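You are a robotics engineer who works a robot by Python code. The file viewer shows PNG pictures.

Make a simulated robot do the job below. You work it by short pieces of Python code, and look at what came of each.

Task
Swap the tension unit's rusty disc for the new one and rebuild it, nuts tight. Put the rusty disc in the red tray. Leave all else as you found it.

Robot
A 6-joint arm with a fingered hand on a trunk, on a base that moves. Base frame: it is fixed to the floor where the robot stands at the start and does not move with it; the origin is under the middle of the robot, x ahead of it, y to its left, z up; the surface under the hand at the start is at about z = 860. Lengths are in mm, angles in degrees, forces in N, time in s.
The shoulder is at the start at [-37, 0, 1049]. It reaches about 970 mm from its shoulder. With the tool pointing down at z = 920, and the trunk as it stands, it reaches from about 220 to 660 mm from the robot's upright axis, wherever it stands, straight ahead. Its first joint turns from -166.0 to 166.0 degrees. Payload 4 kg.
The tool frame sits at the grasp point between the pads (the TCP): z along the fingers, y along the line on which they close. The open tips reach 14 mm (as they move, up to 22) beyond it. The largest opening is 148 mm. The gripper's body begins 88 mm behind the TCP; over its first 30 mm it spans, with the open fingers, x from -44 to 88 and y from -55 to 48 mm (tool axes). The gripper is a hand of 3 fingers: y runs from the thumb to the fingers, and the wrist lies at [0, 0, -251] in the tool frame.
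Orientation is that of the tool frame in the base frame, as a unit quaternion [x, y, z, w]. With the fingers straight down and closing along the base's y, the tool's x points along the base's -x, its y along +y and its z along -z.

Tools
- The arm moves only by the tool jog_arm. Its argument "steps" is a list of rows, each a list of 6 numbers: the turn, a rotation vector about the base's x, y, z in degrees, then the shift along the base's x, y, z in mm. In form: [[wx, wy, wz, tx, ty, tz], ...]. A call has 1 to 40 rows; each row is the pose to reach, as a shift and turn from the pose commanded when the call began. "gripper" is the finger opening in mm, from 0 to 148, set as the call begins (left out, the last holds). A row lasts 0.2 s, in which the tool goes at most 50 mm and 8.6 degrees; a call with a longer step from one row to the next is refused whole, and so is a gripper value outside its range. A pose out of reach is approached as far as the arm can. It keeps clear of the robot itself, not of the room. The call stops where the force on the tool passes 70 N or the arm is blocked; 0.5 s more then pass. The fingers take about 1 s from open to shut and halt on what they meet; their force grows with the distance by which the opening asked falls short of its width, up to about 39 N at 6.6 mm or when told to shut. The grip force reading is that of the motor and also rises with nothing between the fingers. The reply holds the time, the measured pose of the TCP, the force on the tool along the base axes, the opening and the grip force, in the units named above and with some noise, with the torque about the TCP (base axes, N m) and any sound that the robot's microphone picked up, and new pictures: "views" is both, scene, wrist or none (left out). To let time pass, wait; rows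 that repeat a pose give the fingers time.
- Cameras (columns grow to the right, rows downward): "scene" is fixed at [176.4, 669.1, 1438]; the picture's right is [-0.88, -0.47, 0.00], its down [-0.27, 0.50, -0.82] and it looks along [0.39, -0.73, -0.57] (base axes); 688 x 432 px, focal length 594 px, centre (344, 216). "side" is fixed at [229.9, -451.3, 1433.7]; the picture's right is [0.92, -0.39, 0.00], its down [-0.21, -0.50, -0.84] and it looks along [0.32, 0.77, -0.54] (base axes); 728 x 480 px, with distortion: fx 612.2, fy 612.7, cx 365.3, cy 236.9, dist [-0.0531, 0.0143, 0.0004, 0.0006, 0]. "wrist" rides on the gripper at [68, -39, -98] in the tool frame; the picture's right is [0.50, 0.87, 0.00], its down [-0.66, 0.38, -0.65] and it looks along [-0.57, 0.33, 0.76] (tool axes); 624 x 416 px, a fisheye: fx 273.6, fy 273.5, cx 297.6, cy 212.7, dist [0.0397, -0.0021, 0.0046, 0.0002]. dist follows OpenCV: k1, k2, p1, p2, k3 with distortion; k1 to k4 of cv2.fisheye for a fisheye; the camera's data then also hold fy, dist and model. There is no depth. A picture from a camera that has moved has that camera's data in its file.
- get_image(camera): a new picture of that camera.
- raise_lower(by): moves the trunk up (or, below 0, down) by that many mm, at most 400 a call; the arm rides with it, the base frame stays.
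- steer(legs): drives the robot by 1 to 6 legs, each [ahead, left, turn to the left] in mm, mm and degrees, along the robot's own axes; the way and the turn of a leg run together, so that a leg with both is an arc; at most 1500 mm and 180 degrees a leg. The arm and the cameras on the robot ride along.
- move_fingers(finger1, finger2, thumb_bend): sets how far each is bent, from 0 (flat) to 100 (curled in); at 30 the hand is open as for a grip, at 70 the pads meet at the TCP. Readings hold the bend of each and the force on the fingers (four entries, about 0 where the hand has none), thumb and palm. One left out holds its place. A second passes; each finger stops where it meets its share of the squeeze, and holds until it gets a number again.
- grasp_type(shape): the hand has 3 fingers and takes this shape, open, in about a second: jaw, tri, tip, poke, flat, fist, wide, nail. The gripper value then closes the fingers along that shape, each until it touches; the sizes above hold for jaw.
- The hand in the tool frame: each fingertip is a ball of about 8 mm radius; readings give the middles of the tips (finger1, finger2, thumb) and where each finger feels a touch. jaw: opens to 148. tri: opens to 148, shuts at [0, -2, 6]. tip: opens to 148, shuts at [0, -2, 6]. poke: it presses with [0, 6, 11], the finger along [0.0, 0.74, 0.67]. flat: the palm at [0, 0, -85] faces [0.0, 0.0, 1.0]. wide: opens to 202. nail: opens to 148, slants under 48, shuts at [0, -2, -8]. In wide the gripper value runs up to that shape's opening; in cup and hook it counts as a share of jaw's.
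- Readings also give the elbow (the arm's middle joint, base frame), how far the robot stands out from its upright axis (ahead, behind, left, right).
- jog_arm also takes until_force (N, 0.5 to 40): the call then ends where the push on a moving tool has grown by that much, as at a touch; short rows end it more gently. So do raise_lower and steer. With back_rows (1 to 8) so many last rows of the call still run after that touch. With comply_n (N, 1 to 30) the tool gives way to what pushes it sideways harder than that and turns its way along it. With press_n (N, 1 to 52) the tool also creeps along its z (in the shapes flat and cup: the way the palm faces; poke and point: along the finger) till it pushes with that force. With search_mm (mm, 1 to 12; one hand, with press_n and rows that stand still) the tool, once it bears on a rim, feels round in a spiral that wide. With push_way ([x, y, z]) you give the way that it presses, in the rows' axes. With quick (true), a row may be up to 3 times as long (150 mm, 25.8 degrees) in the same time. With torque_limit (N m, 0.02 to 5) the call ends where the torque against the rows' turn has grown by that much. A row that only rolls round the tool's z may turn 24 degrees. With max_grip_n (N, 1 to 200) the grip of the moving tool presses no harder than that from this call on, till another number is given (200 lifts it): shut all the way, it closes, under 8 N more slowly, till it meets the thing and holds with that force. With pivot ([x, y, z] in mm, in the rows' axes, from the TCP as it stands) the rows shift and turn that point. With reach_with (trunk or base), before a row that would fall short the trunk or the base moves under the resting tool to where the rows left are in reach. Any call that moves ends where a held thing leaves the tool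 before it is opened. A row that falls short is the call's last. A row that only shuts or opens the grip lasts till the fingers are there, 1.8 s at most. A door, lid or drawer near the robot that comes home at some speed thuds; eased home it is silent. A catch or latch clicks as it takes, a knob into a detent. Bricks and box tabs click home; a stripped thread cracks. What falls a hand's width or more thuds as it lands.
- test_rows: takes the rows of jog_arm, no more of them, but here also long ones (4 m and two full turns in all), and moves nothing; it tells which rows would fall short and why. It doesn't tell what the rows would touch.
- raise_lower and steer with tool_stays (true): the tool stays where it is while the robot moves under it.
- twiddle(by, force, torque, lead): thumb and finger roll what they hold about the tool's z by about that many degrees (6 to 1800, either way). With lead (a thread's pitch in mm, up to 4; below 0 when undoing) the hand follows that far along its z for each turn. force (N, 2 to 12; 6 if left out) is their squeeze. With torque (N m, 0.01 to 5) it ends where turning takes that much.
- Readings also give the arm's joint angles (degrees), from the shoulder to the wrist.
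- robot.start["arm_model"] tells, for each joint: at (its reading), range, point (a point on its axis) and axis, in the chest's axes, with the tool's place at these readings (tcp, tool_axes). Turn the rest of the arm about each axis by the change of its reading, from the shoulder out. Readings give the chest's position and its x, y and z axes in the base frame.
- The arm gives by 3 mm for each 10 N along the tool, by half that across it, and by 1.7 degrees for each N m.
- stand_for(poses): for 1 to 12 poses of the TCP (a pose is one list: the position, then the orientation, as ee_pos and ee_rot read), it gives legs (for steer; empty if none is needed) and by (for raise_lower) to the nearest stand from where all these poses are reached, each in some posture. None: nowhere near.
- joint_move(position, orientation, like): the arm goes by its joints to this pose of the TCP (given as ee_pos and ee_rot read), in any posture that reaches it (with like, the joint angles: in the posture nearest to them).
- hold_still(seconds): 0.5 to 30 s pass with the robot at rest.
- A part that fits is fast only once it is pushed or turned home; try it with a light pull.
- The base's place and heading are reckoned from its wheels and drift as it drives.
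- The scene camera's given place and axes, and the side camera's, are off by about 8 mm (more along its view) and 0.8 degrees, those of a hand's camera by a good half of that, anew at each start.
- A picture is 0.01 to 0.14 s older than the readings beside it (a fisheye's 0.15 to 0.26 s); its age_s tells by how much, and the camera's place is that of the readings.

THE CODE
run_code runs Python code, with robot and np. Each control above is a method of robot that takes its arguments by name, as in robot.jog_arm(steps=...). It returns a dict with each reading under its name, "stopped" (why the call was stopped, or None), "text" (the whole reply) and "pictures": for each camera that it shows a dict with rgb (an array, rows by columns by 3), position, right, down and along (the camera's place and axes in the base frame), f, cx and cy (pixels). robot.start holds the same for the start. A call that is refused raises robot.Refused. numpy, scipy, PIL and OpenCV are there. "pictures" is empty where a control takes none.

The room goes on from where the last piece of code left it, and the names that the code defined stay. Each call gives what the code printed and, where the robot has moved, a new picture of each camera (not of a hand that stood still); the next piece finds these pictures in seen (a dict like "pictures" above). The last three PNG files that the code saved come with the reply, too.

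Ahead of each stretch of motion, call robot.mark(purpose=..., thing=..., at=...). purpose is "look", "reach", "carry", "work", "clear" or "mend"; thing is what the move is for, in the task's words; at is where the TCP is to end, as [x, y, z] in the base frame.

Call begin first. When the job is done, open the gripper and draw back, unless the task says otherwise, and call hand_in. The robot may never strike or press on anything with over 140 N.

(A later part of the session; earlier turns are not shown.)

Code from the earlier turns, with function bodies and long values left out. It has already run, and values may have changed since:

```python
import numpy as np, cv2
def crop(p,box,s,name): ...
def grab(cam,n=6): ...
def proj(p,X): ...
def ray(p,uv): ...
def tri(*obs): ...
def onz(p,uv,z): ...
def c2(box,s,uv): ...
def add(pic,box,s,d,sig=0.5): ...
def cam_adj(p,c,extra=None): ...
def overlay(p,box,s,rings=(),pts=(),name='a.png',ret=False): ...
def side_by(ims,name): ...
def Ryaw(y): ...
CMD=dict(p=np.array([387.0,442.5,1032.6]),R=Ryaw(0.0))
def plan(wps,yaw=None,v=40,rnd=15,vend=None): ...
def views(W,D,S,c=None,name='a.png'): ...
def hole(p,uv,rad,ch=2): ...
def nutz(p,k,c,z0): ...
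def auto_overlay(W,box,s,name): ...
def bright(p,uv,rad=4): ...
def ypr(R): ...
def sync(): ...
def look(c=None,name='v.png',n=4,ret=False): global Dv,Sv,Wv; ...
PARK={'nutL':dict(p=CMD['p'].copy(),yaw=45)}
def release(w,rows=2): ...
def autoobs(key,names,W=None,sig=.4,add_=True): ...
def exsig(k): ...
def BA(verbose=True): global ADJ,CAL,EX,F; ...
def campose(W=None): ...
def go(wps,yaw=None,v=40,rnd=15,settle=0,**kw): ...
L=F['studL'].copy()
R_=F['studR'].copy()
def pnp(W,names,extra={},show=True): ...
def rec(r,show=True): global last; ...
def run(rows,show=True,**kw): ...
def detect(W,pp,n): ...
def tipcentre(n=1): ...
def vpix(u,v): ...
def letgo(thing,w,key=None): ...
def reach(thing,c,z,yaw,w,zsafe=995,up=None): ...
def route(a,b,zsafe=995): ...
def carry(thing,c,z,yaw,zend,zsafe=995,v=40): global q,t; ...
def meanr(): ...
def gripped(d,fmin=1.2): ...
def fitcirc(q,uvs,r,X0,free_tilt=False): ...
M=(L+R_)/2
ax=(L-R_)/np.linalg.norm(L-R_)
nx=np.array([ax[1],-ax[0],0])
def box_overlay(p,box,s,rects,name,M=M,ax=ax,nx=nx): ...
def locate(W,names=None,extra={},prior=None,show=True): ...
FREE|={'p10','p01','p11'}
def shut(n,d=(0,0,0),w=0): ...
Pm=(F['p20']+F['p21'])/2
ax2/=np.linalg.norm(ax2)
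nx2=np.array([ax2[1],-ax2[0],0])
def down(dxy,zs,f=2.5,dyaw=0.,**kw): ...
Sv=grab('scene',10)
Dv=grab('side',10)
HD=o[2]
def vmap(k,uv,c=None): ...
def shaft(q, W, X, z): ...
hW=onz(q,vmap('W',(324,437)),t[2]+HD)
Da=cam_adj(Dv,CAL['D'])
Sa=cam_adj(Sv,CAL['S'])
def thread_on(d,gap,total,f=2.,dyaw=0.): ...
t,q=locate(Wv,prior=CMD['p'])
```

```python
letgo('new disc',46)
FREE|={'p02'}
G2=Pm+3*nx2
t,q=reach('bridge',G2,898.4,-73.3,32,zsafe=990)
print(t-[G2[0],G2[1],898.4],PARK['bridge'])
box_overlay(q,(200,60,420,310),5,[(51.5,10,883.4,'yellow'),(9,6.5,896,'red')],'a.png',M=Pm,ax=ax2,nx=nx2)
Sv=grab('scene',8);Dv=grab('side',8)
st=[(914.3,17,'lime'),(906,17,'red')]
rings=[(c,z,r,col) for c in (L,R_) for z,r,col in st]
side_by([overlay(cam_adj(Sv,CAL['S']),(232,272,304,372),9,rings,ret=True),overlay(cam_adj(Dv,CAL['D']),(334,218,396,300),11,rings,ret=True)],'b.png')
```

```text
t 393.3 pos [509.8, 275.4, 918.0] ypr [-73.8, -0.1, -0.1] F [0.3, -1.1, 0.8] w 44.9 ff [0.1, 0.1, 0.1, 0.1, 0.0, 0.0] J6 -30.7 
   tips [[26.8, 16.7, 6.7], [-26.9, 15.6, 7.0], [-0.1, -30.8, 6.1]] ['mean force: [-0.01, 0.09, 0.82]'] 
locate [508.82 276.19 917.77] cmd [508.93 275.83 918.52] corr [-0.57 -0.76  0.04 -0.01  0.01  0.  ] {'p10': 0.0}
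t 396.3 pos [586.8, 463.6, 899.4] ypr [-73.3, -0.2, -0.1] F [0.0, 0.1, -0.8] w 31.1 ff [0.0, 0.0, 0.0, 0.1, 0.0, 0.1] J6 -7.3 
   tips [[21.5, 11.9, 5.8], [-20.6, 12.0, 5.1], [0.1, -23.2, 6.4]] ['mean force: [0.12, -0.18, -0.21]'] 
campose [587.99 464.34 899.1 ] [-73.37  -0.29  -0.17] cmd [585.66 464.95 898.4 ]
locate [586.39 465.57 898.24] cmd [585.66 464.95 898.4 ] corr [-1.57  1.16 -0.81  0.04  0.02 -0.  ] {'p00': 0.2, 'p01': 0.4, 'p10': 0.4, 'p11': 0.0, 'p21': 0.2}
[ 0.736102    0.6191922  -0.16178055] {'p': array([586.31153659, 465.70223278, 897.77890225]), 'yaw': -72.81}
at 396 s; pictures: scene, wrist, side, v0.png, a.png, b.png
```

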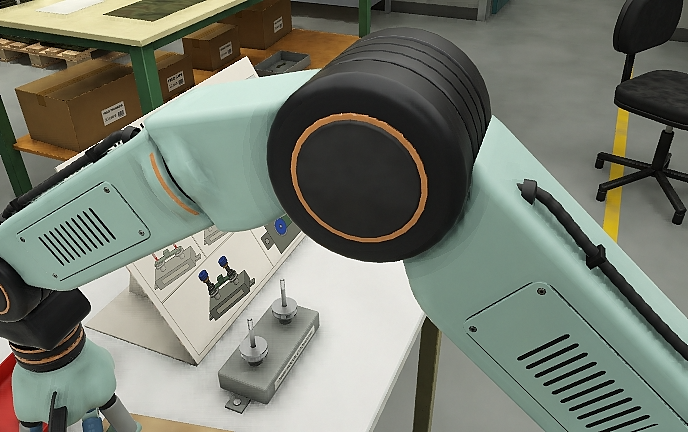

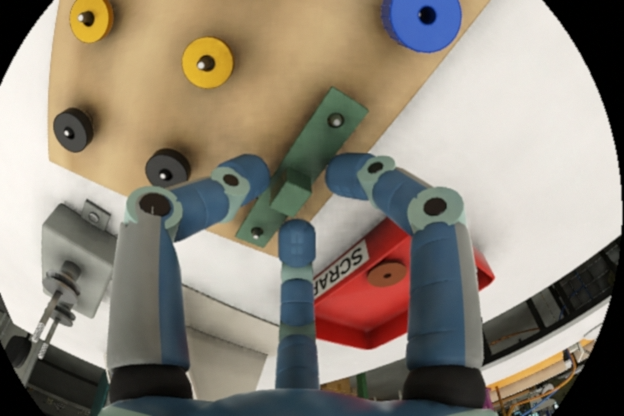

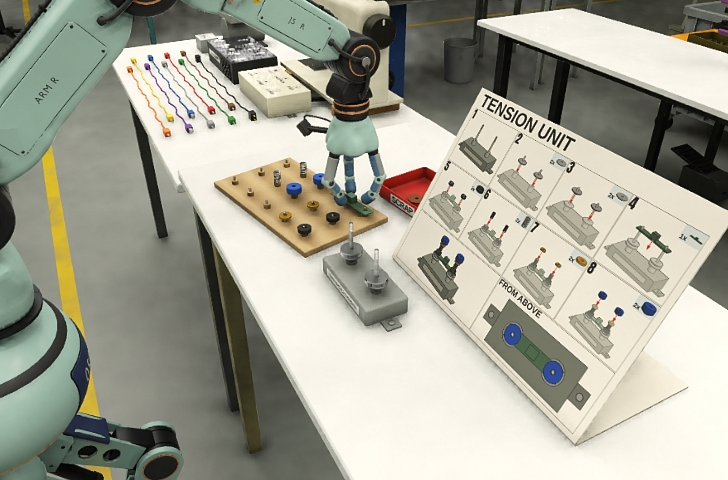

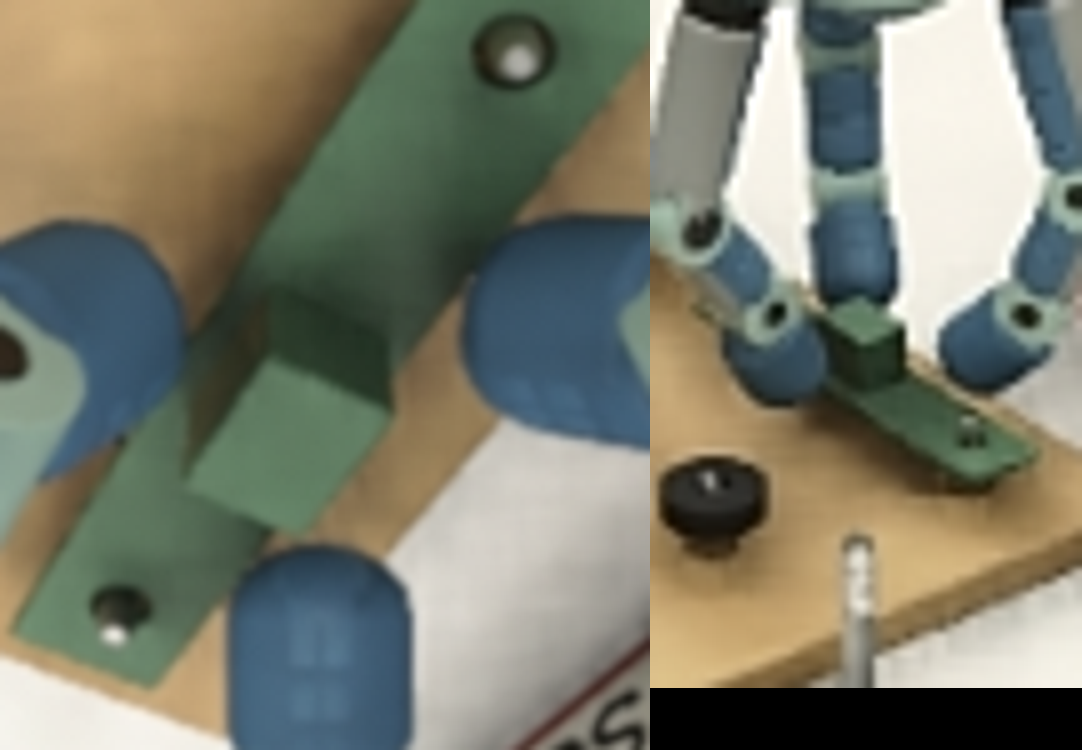

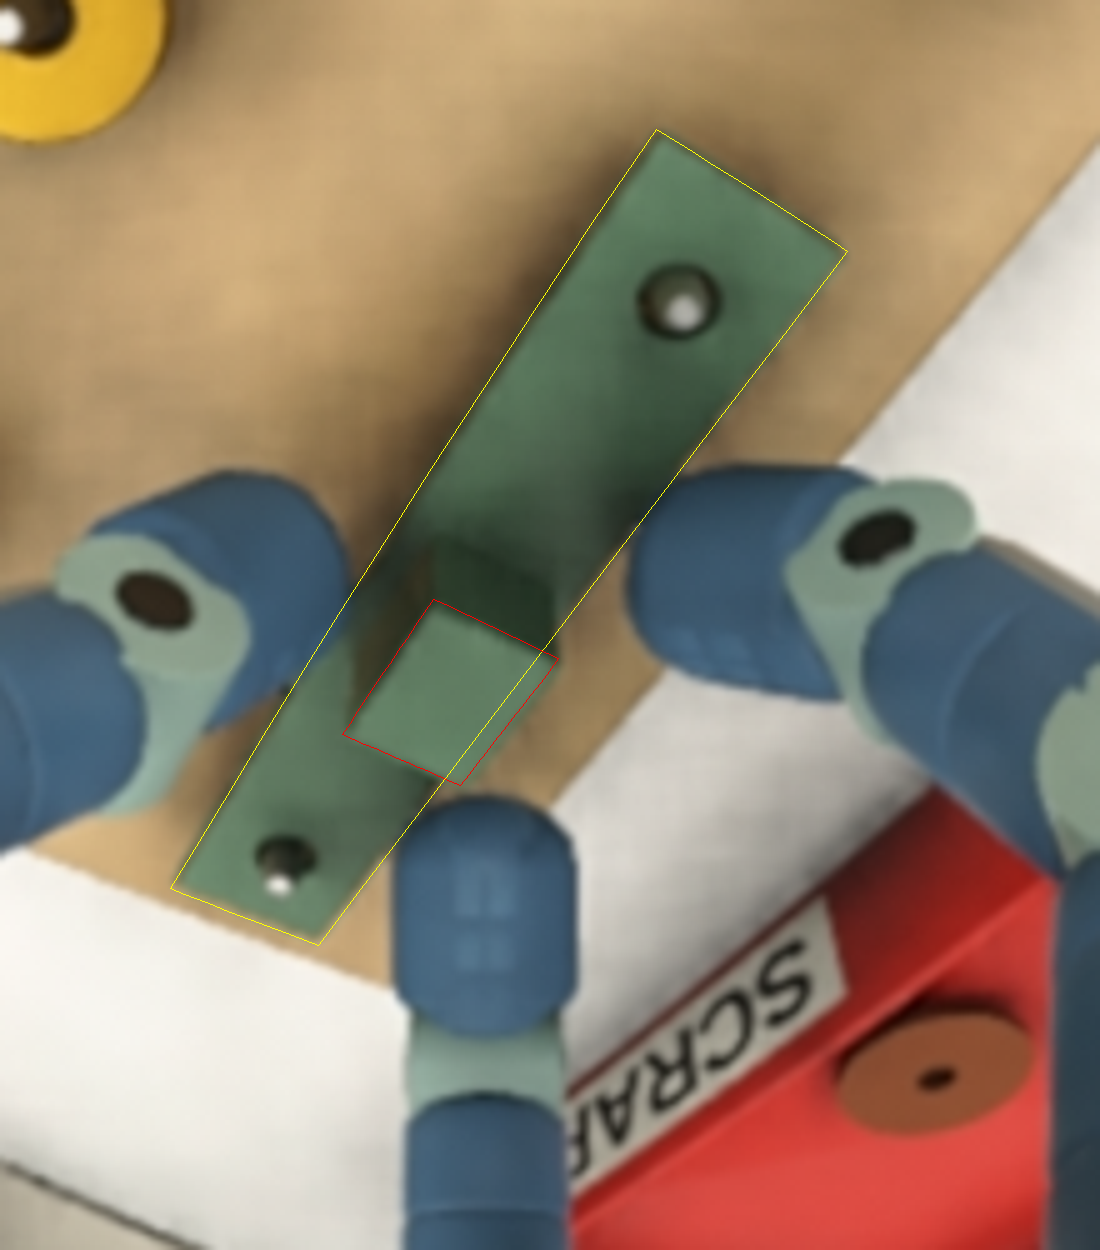

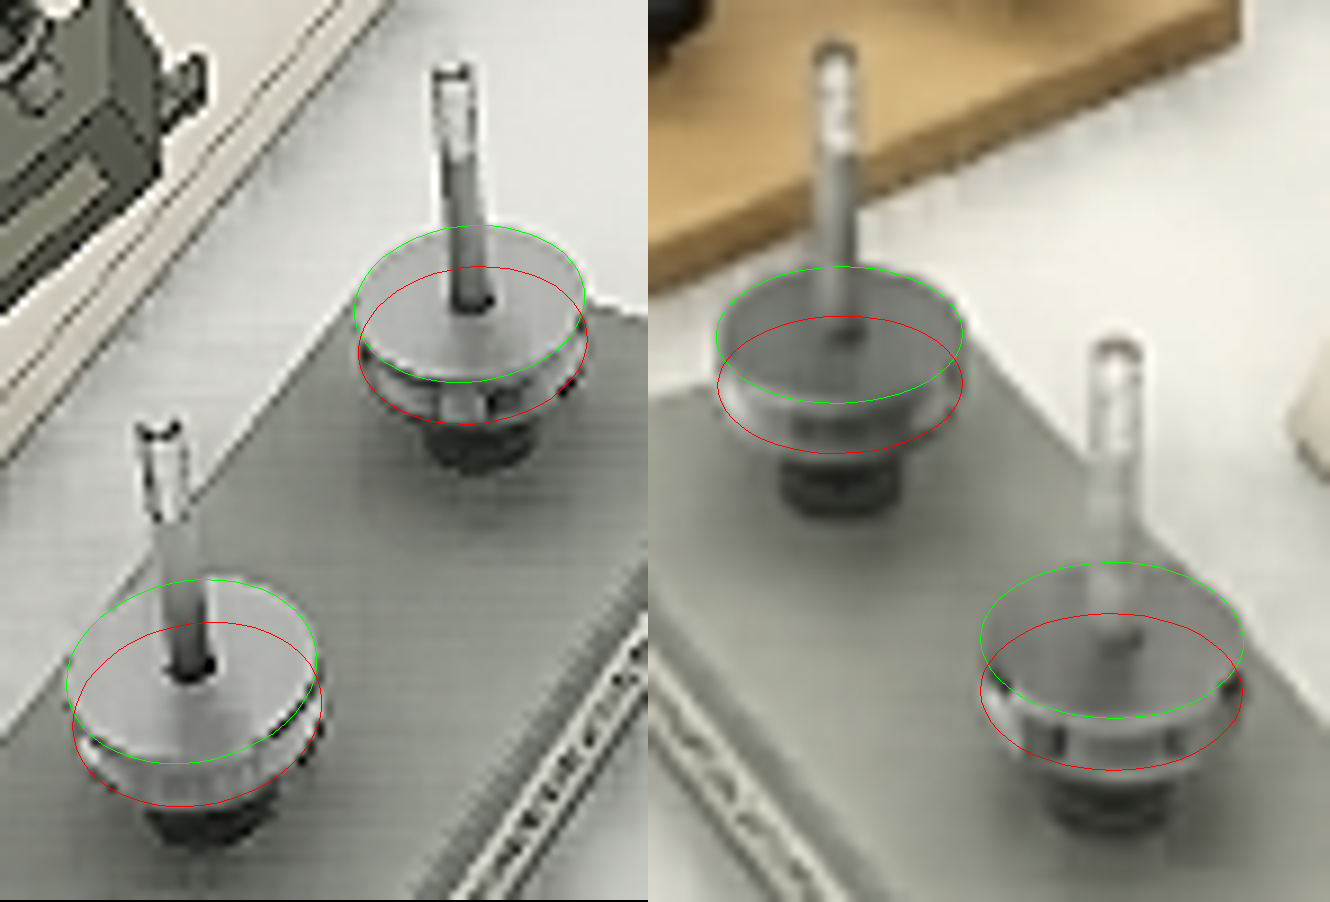

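```python
CMD['p']=t.copy()
shut(7);look(name='v0.png');t,q=locate(Wv,prior=CMD['p']);CMD['p']=t.copy()
f=last['finger forces']
if min(f[0],f[1],f[4])>2:
    off=t-Pm;tg=M+(off@nx2)*nx+(off@ax2)*ax;BZ=883.4-t[2];print(off@nx2,off@ax2,BZ)
    robot.mark(purpose="carry",thing="bridge",at=[float(tg[0]),float(tg[1]),933.4])
    go([(t[0],t[1],945),(550,380,1003),(tg[0],tg[1],1005),(tg[0],tg[1],984.5)],yaw=-73.3-11.93,rnd=14,settle=2,v=30)
    look();t,q=locate(Wv,prior=CMD['p'])
    overlay(q,(200,30,420,280),5,pts=[F['scrL'],F['studL'],F['studR']],rings=[(c,914.3,3,'cyan') for c in (L,R_)],name='a.png')
```

```text
t 397.9 pos [586.5, 463.6, 899.1] ypr [-73.3, -0.2, -0.1] F [-1.8, -0.7, 0.1] w 14.6 ff [6.3, 5.6, 0.0, 0.0, 8.2, 0.0] J6 -7.3 
   tips [[12.3, 7.9, 5.9], [-13.1, 7.4, 5.7], [-0.1, -15.5, 5.7]] ['mean force: [-0.42, -0.02, 0.24]', 'touch: [[8.3, 4.2, 6.6], [-9.4, 4.7, 5.8], [-0.3, -9.7, 6.6]]'] 
campose [587.64 464.34 898.77] [-73.36  -0.26  -0.17] cmd [586.39 465.57 898.24]
locate [586.04 465.39 897.93] cmd [586.39 465.57 898.24] corr [-1.55  1.   -0.79  0.05  0.01 -0.04] {'p00': 0.3, 'p01': 0.4, 'p10': 0.5, 'p11': 0.1, 'p21': 0.4}
3.487319059985789 0.315133755977183 -14.525481896924589
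t 401.5 pos [516.3, 236.6, 985.3] ypr [-85.2, 0.0, 0.3] F [0.1, -0.6, -0.4] w 14.6 ff [6.4, 5.9, 0.1, 0.0, 8.5, 0.1] J6 -23.9 
   tips [[13.7, 7.0, 6.4], [-13.1, 7.8, 5.0], [0.3, -16.1, 6.7]] ['mean force: [-0.03, 0.08, -0.85]', 'touch: [[8.5, 3.7, 5.5], [-8.8, 4.3, 5.1], [0.0, -9.6, 5.9]]'] 
campose [515.95 236.63 985.19] [-8.525e+01  5.000e-02  2.000e-01] cmd [516.37 236.82 984.5 ]
locate [516.01 237.04 984.84] cmd [516.37 236.82 984.5 ] corr [ 0.06  0.4  -0.34  0.01  0.    0.  ] {'scrL': 0.0}
at 401 s; pictures: scene, wrist, side, v0.png, v.png, a.png
```

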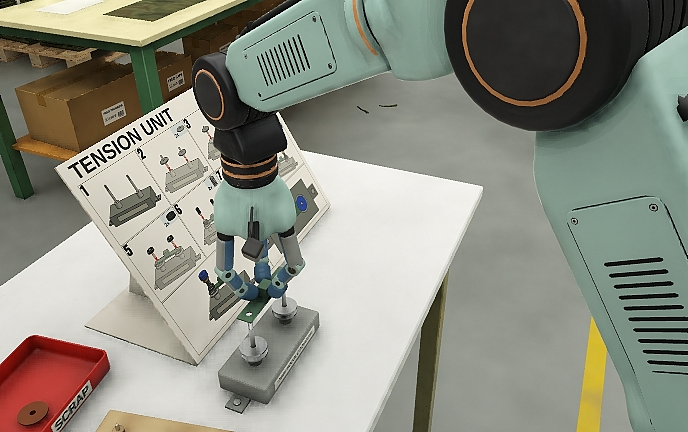

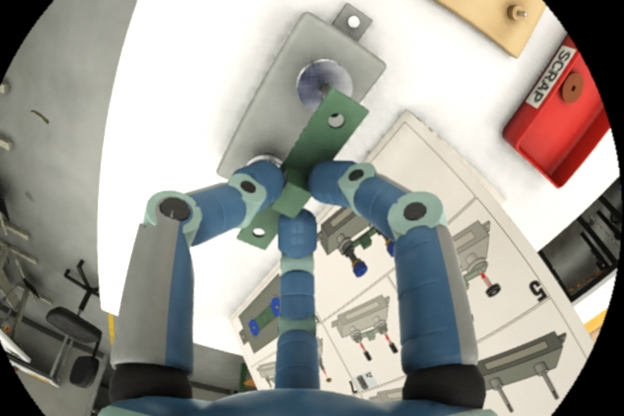

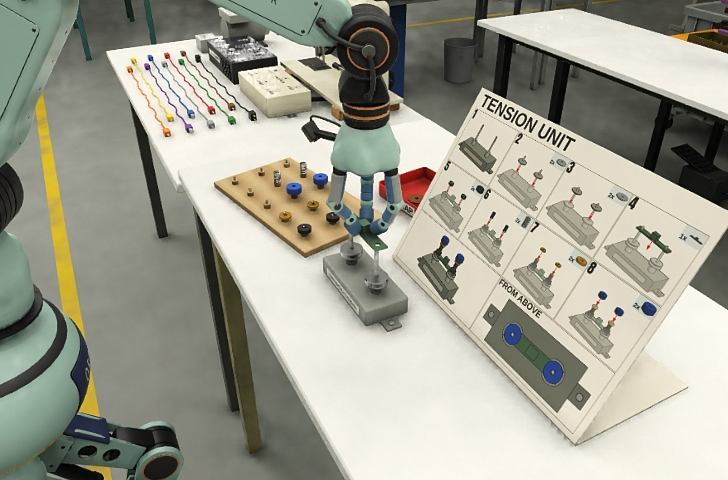

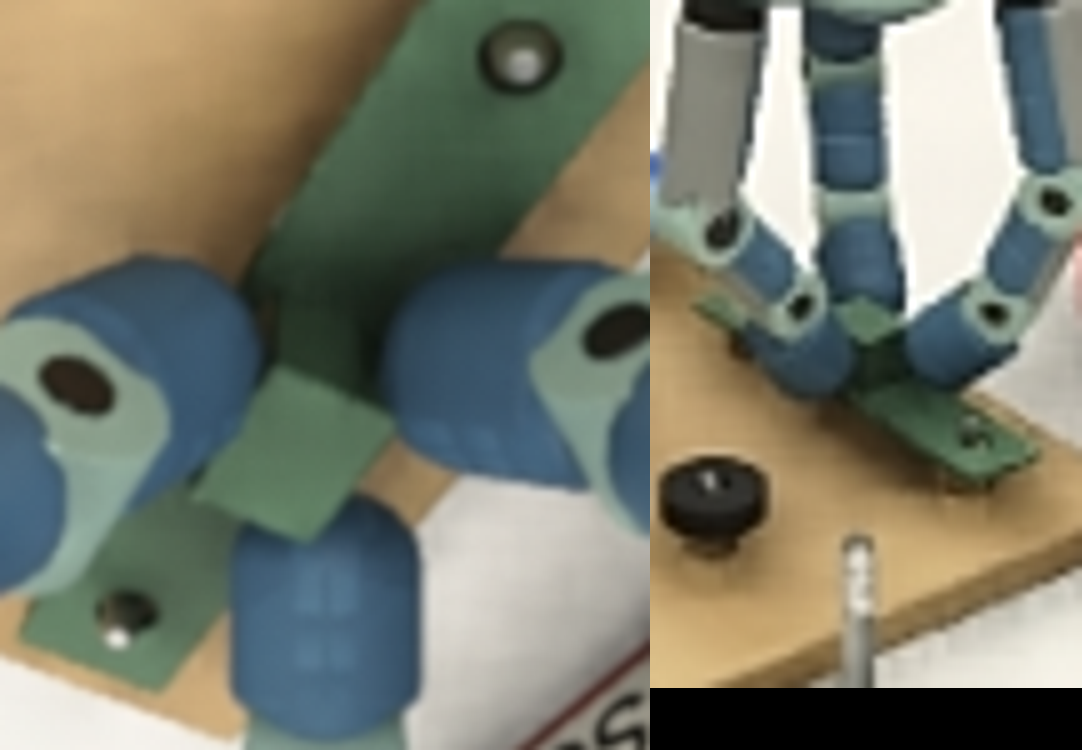

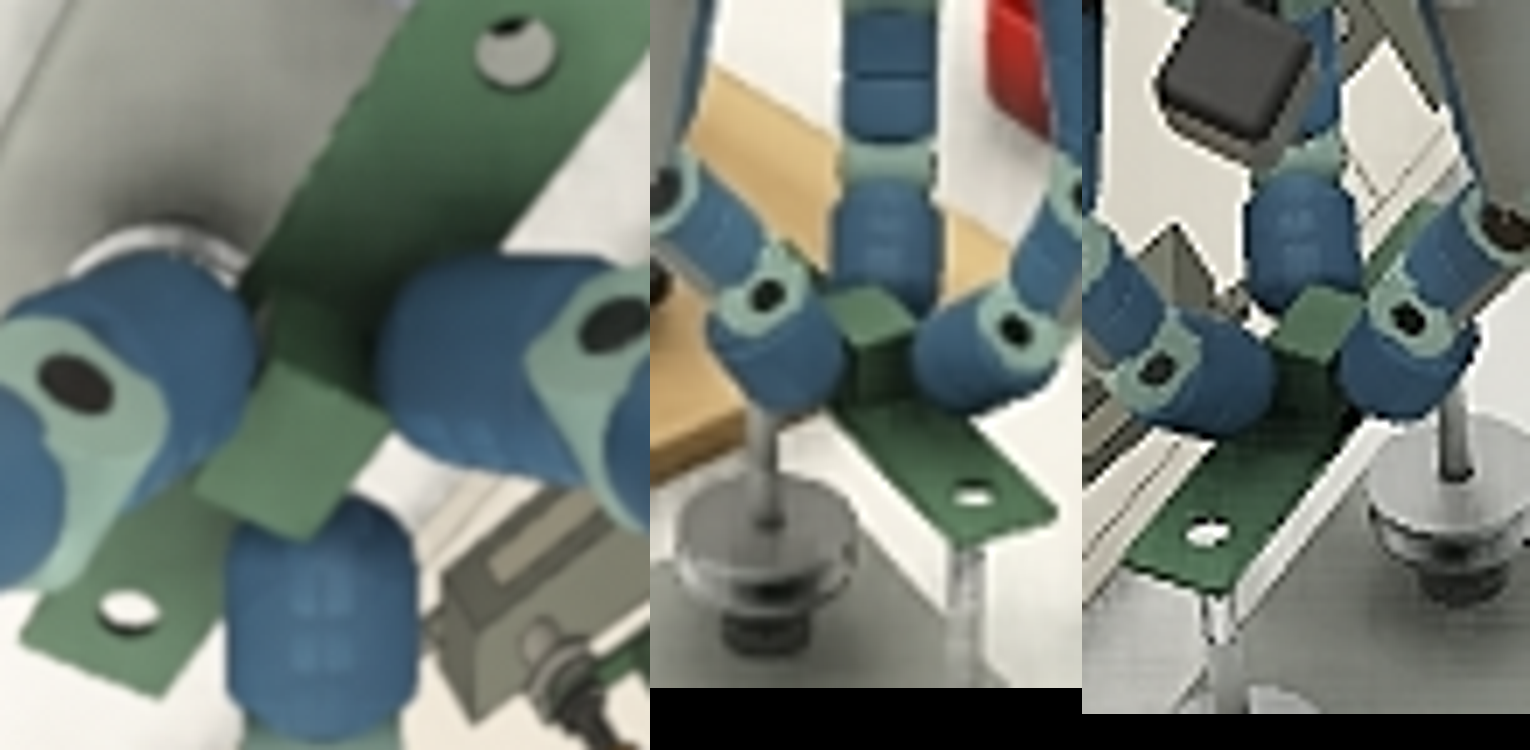

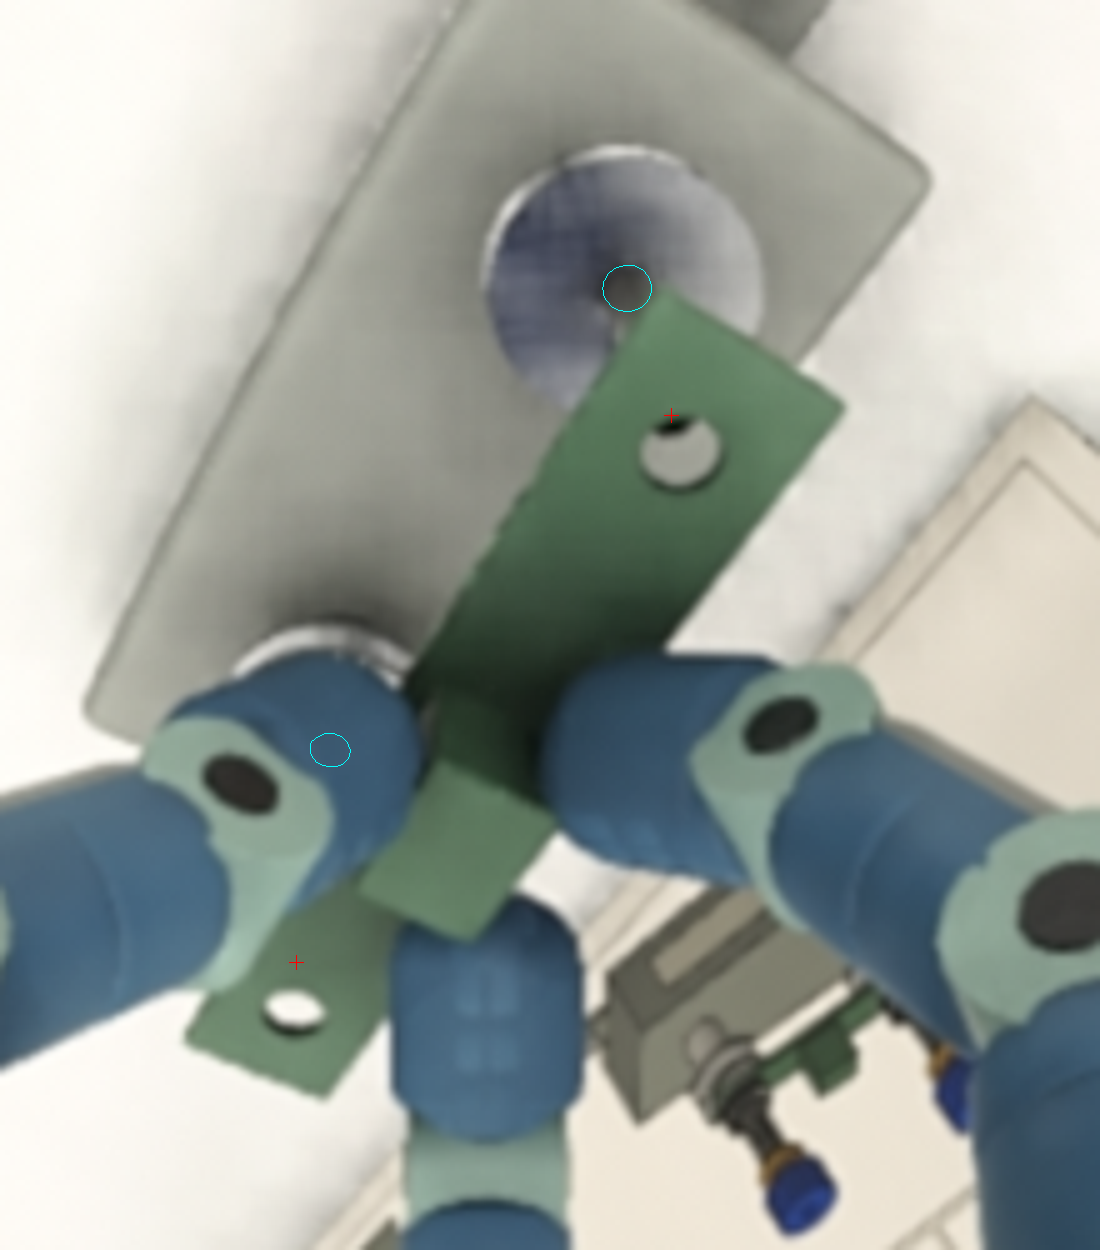

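```python
Da=cam_adj(Dv,CAL['D']);Sa=cam_adj(Sv,CAL['S'])
uA=c2((200,30),5,(681,452));uB=c2((200,30),5,(295,1013))
for dz in (-14.5,-15.3):
    hA=onz(q,uA,t[2]+dz);hB=onz(q,uB,t[2]+dz);print(hA,hB,np.linalg.norm(hA-hB))
print(tri((q,uA),(Sa,vmap('S',(1207,532)))),tri((q,uB),(Da,vmap('D',(972,491)))))
print(L,R_)
```

```text
[509.4 276.1 970.3] [516.2 197.7 970.3] 78.6943454131236
[509.7 275.9 969.5] [516.5 196.9 969.5] 79.29211814550041
(array([510.5, 275.5, 967.6]), [0.2, 0.2]) (array([517. , 195.8, 968.3]), [0.0, 0.0])
[509.7979947  276.10413193 960.53752204] [516.03548146 196.36972243 960.56471447]
at 401 s; pictures: none, as the robot has not moved
```

```python
CMD['p']=t.copy()
thread_on((-0.55,0.45),3.5,49.8,f=3,dyaw=-0.25)
look();t,q=locate(Wv,prior=CMD['p'])
```

```text
t 404.5 pos [517.7, 236.0, 964.2] ypr [-85.2, 0.0, 0.3] F [-0.6, 0.1, 1.3] w 14.8 ff [6.8, 5.9, 0.1, 0.0, 9.0, 0.0] J6 -24.0 
   tips [[13.7, 7.0, 6.4], [-13.1, 7.8, 5.0], [0.3, -16.1, 6.7]] ['touch: [[8.9, 4.5, 6.9], [-8.9, 3.4, 4.7], [0.2, -10.0, 5.6]]'] STOP: stopped in row 13: the force on the tool changed by as much as was asked; the commanded pose now lies on the r
went down 21.16 to [515.46 237.49 963.68]
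campose [516.38 236.42 964.03] [-8.519e+01 -4.000e-02  2.300e-01] cmd [515.46 237.49 963.68]
locate [516.41 237.07 963.96] cmd [515.46 237.49 963.68] corr [ 0.01  0.65 -0.08  0.   -0.01 -0.  ] {'scrL': 0.0}
at 404 s; pictures: scene, wrist, side, v.png
```

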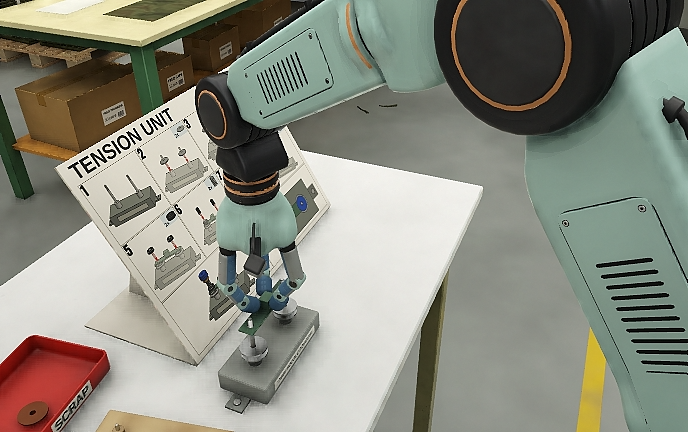

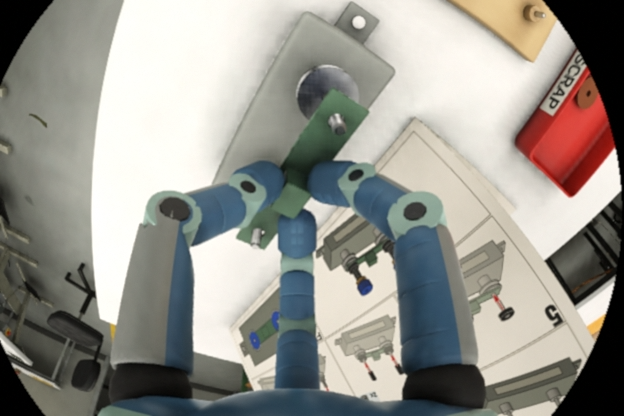

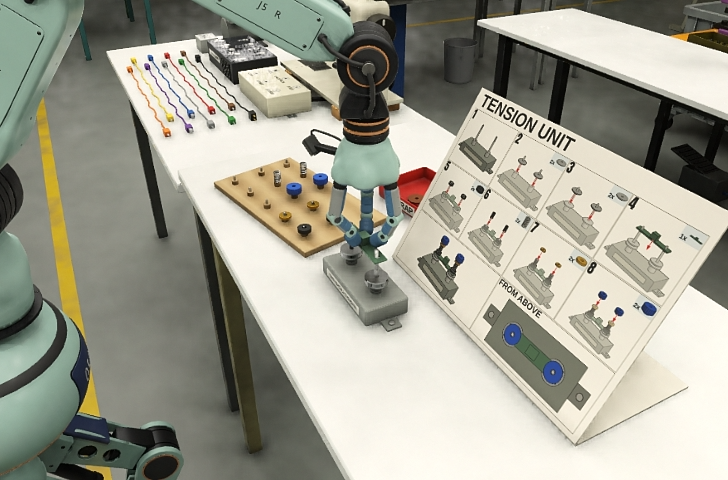

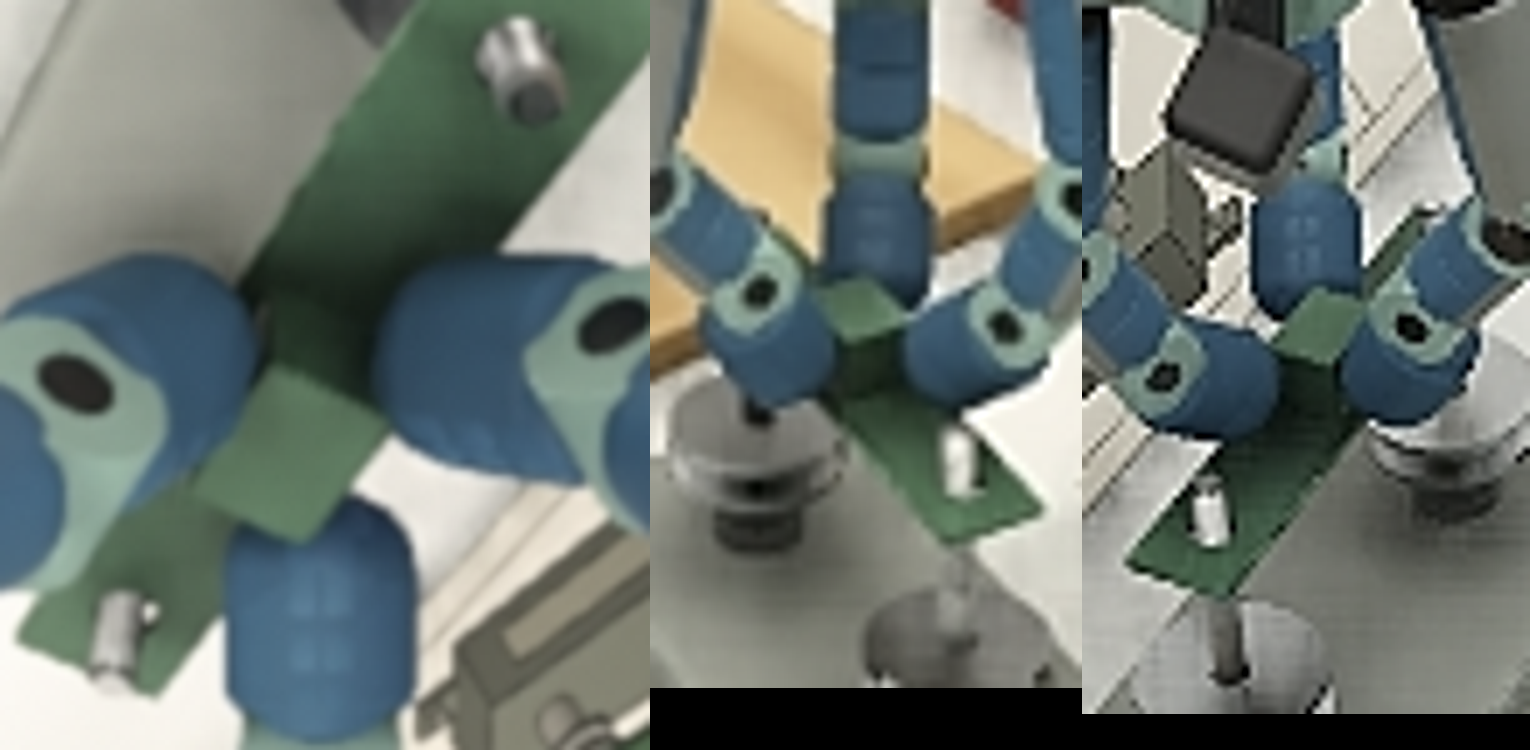

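```python
CMD['p']=t.copy()
down((-0.4,0),[1.5,4.5,8.5,12.5,16.5,20.5,24,26.5,28,29,29.7,30.4,31.1,31.8],f=4)
look();t,q=locate(Wv,prior=CMD['p'])
box_overlay(q,(200,60,420,310),5,[(51.5,10,918.5,'yellow'),(9,6.5,931,'red')],'a.png')
```

```text
t 405.6 pos [517.7, 236.0, 964.0] ypr [-85.2, 0.0, 0.3] F [0.1, -0.3, 1.4] w 14.8 ff [6.9, 5.9, 0.1, 0.0, 8.8, 0.0] J6 -24.0 
   tips [[13.7, 7.0, 6.4], [-13.1, 7.8, 5.0], [0.3, -16.1, 6.7]] ['touch: [[8.5, 3.2, 6.2], [-8.6, 3.9, 4.8], [-0.3, -10.1, 6.3]]'] STOP: stopped in row 3: the force on the tool changed by as much as was asked; the commanded pose now lies on the ro
went down 0.2 to [516.01 237.07 963.76]
campose [516.37 236.41 963.83] [-8.519e+01 -4.000e-02  2.300e-01] cmd [516.01 237.07 963.76]
locate [516.49 237.13 963.88] cmd [516.01 237.07 963.76] corr [ 0.11  0.7   0.06  0.01 -0.01  0.  ] {'scrL': 0.0}
at 406 s; pictures: scene, wrist, side, v.png, a.png
```

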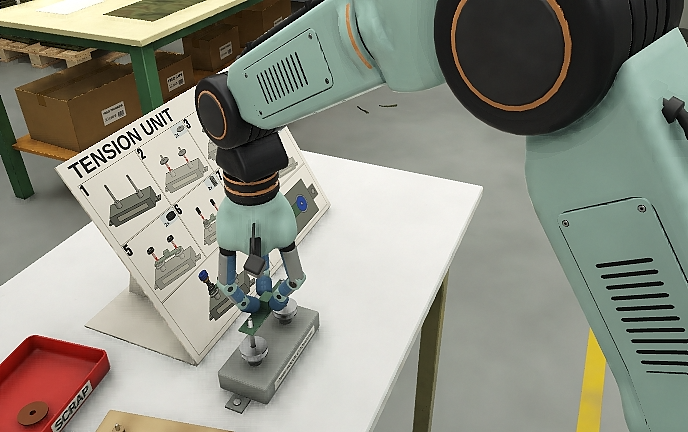

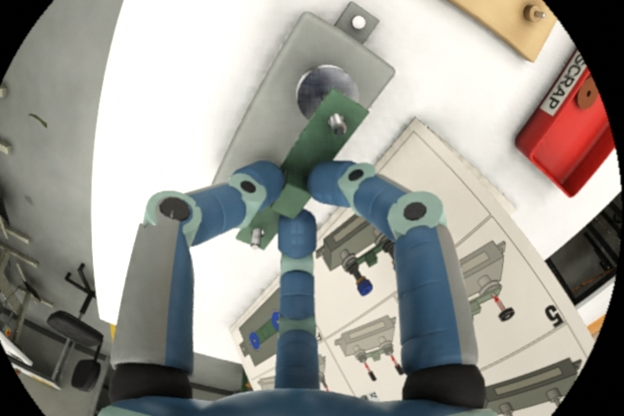

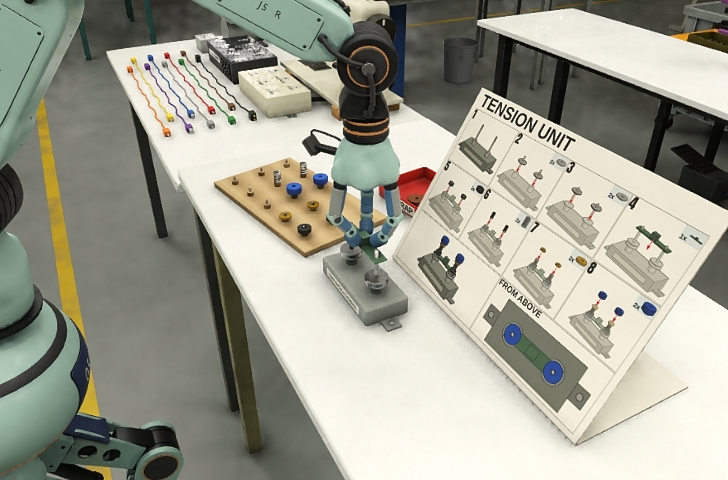

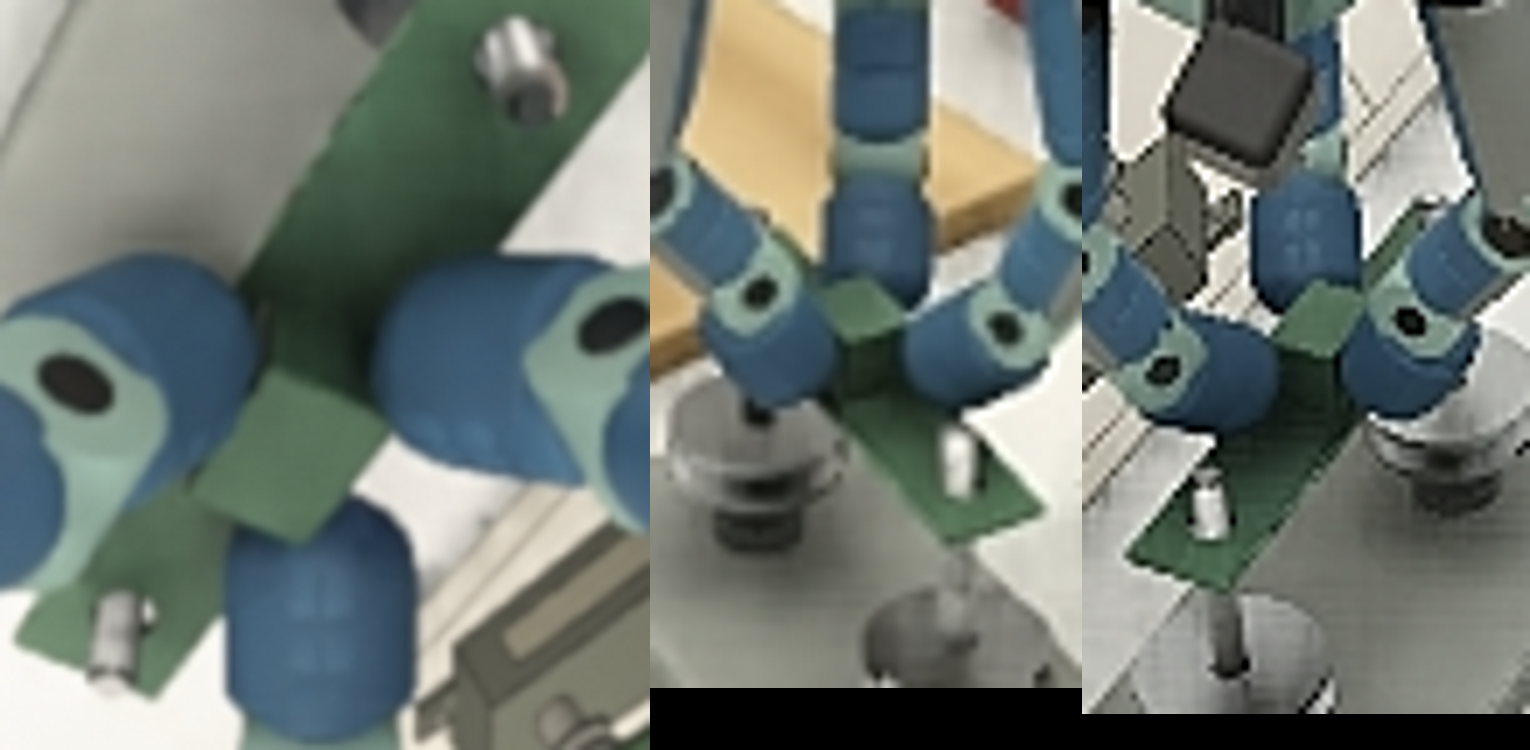

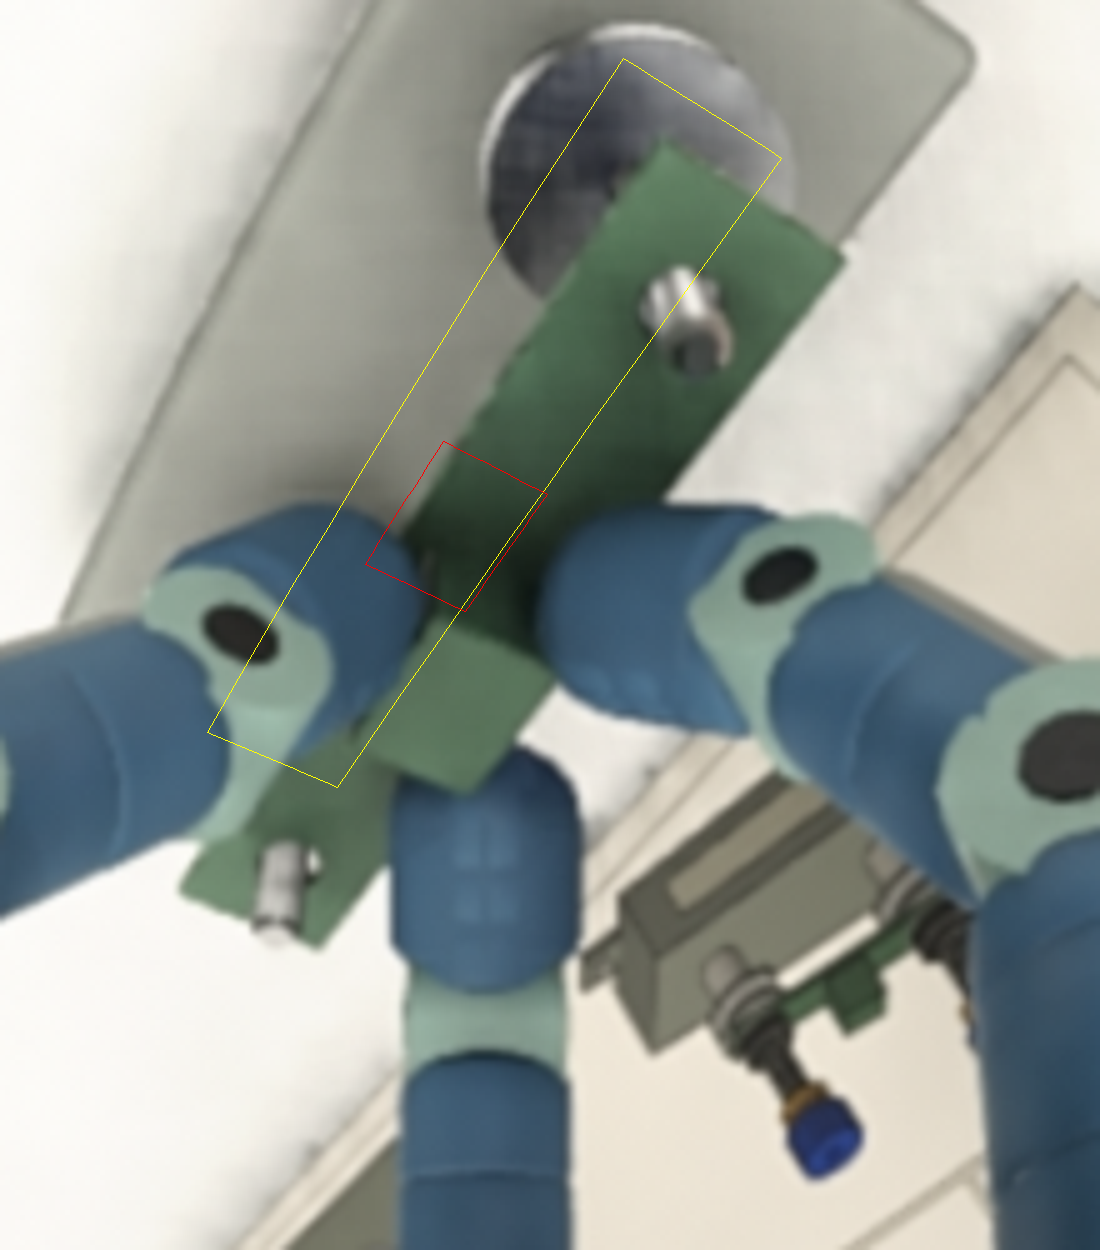

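```python
Wz=grab('wrist',12)
t,q=locate(Wz,extra={'studL':np.array(c2((200,60),5,(700,355))),'studR':np.array(c2((200,60),5,(275,935)))},prior=CMD['p'])
zt=t[2]-15.5
rg=[(c,zt,r,col) for c in (L,R_) for r,col in((2.8,'cyan'),(3.7,'yellow'))]
side_by([overlay(q,(322,106,354,142),22,rg,ret=True),overlay(q,(242,220,274,256),22,rg,ret=True)],'a.png')
side_by([overlay(q,(322,106,354,142),22,ret=True),overlay(q,(242,220,274,256),22,ret=True)],'b.png')
```

```text
locate [516.23 237.14 964.31] cmd [516.01 237.07 963.76] corr [-0.22  0.74  0.44 -0.01 -0.03  0.01] {'scrL': 0.3, 'studL': 0.4, 'studR': 0.4}
at 406 s; pictures: a.png, b.png
```

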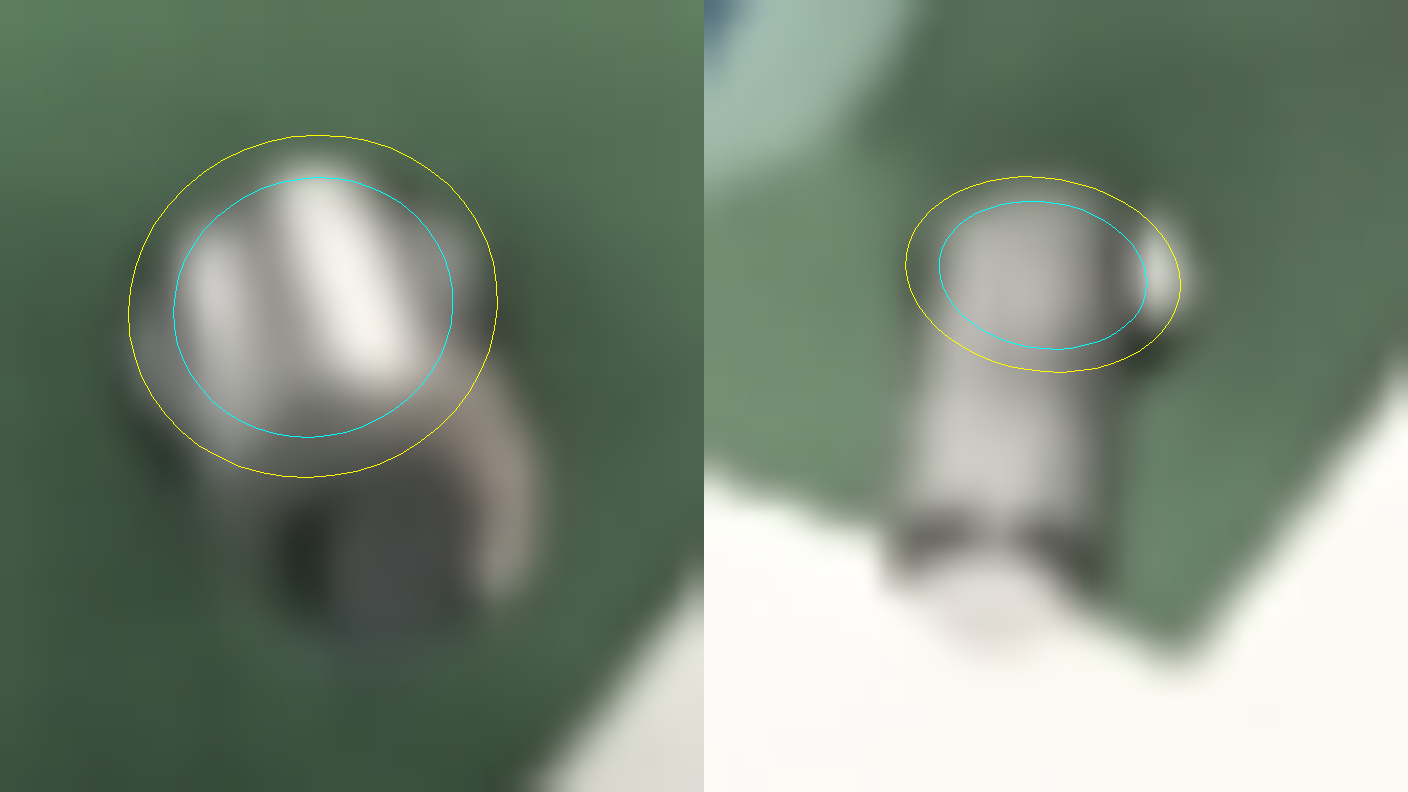

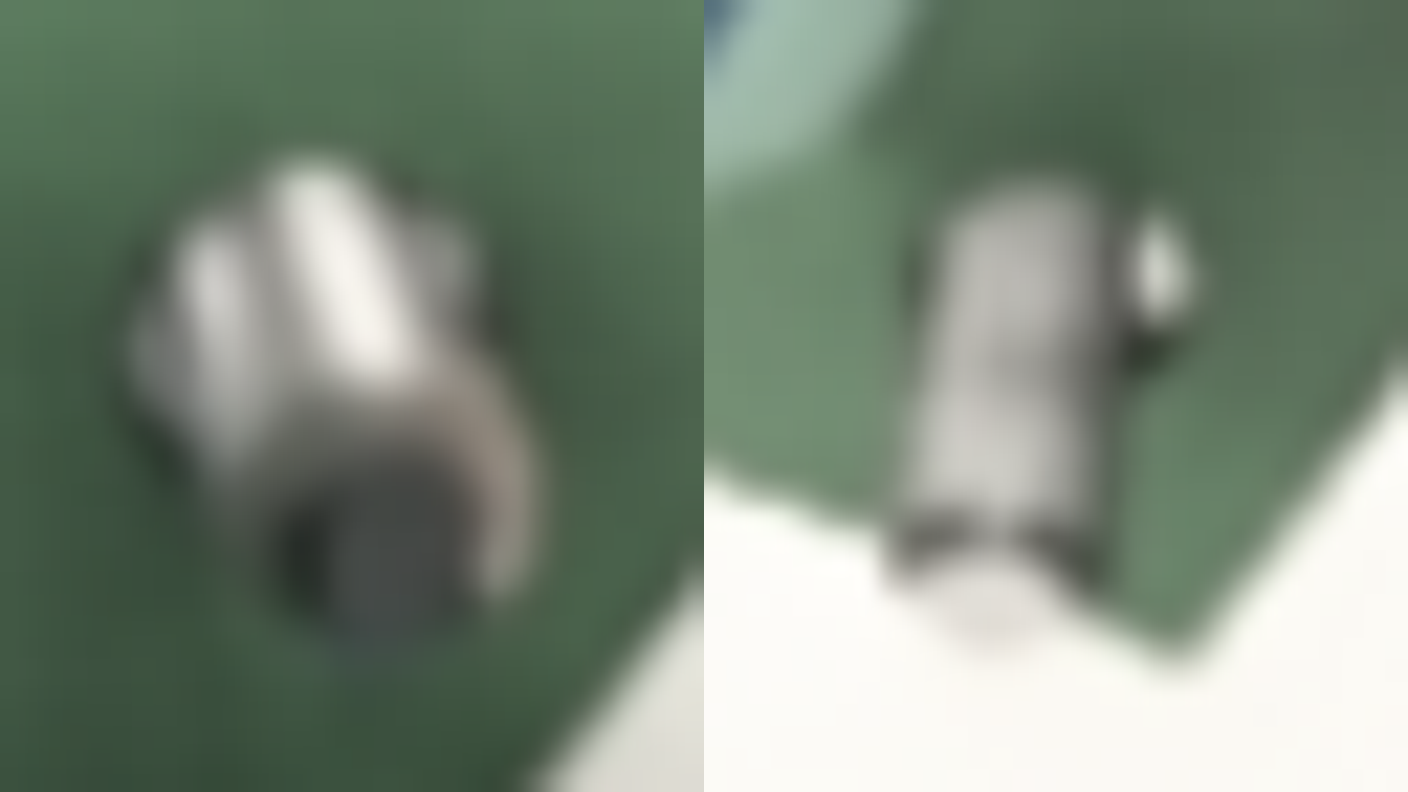

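```python
CMD['p']=t.copy()
down((-0.55,0.3),[-1.5,-1.5,-0.5,0.5,1.5,3,5,8,12,16,20,23.5,26.5,28,29,29.7,30.4,31.1,31.8],f=4,dyaw=-0.5)
look();t,q=locate(Wv,prior=CMD['p'])
```

```text
t 409.7 pos [516.0, 235.5, 933.1] ypr [-85.7, 0.1, 0.2] F [0.1, 0.1, 1.6] w 15.8 ff [4.6, 4.8, 0.0, 0.0, 6.8, 0.0] J6 -23.6 
   tips [[12.6, 6.6, 4.1], [-13.3, 7.3, 5.2], [0.5, -13.7, 5.2]] ['touch: [[7.7, 4.1, 5.1], [-10.1, 3.7, 5.6], [-0.3, -9.4, 4.8]]'] 
went down 29.83 to [515.68 237.44 932.51]
campose [514.62 236.99 934.  ] [-8.568e+01  7.000e-02  9.000e-02] cmd [515.68 237.44 932.51]
locate [515.55 237.57 933.38] cmd [515.68 237.44 932.51] corr [ 0.92  0.57 -0.62  0.01 -0.01  0.  ] {'scrL': 0.0}
at 410 s; pictures: scene, wrist, side, v.png
```

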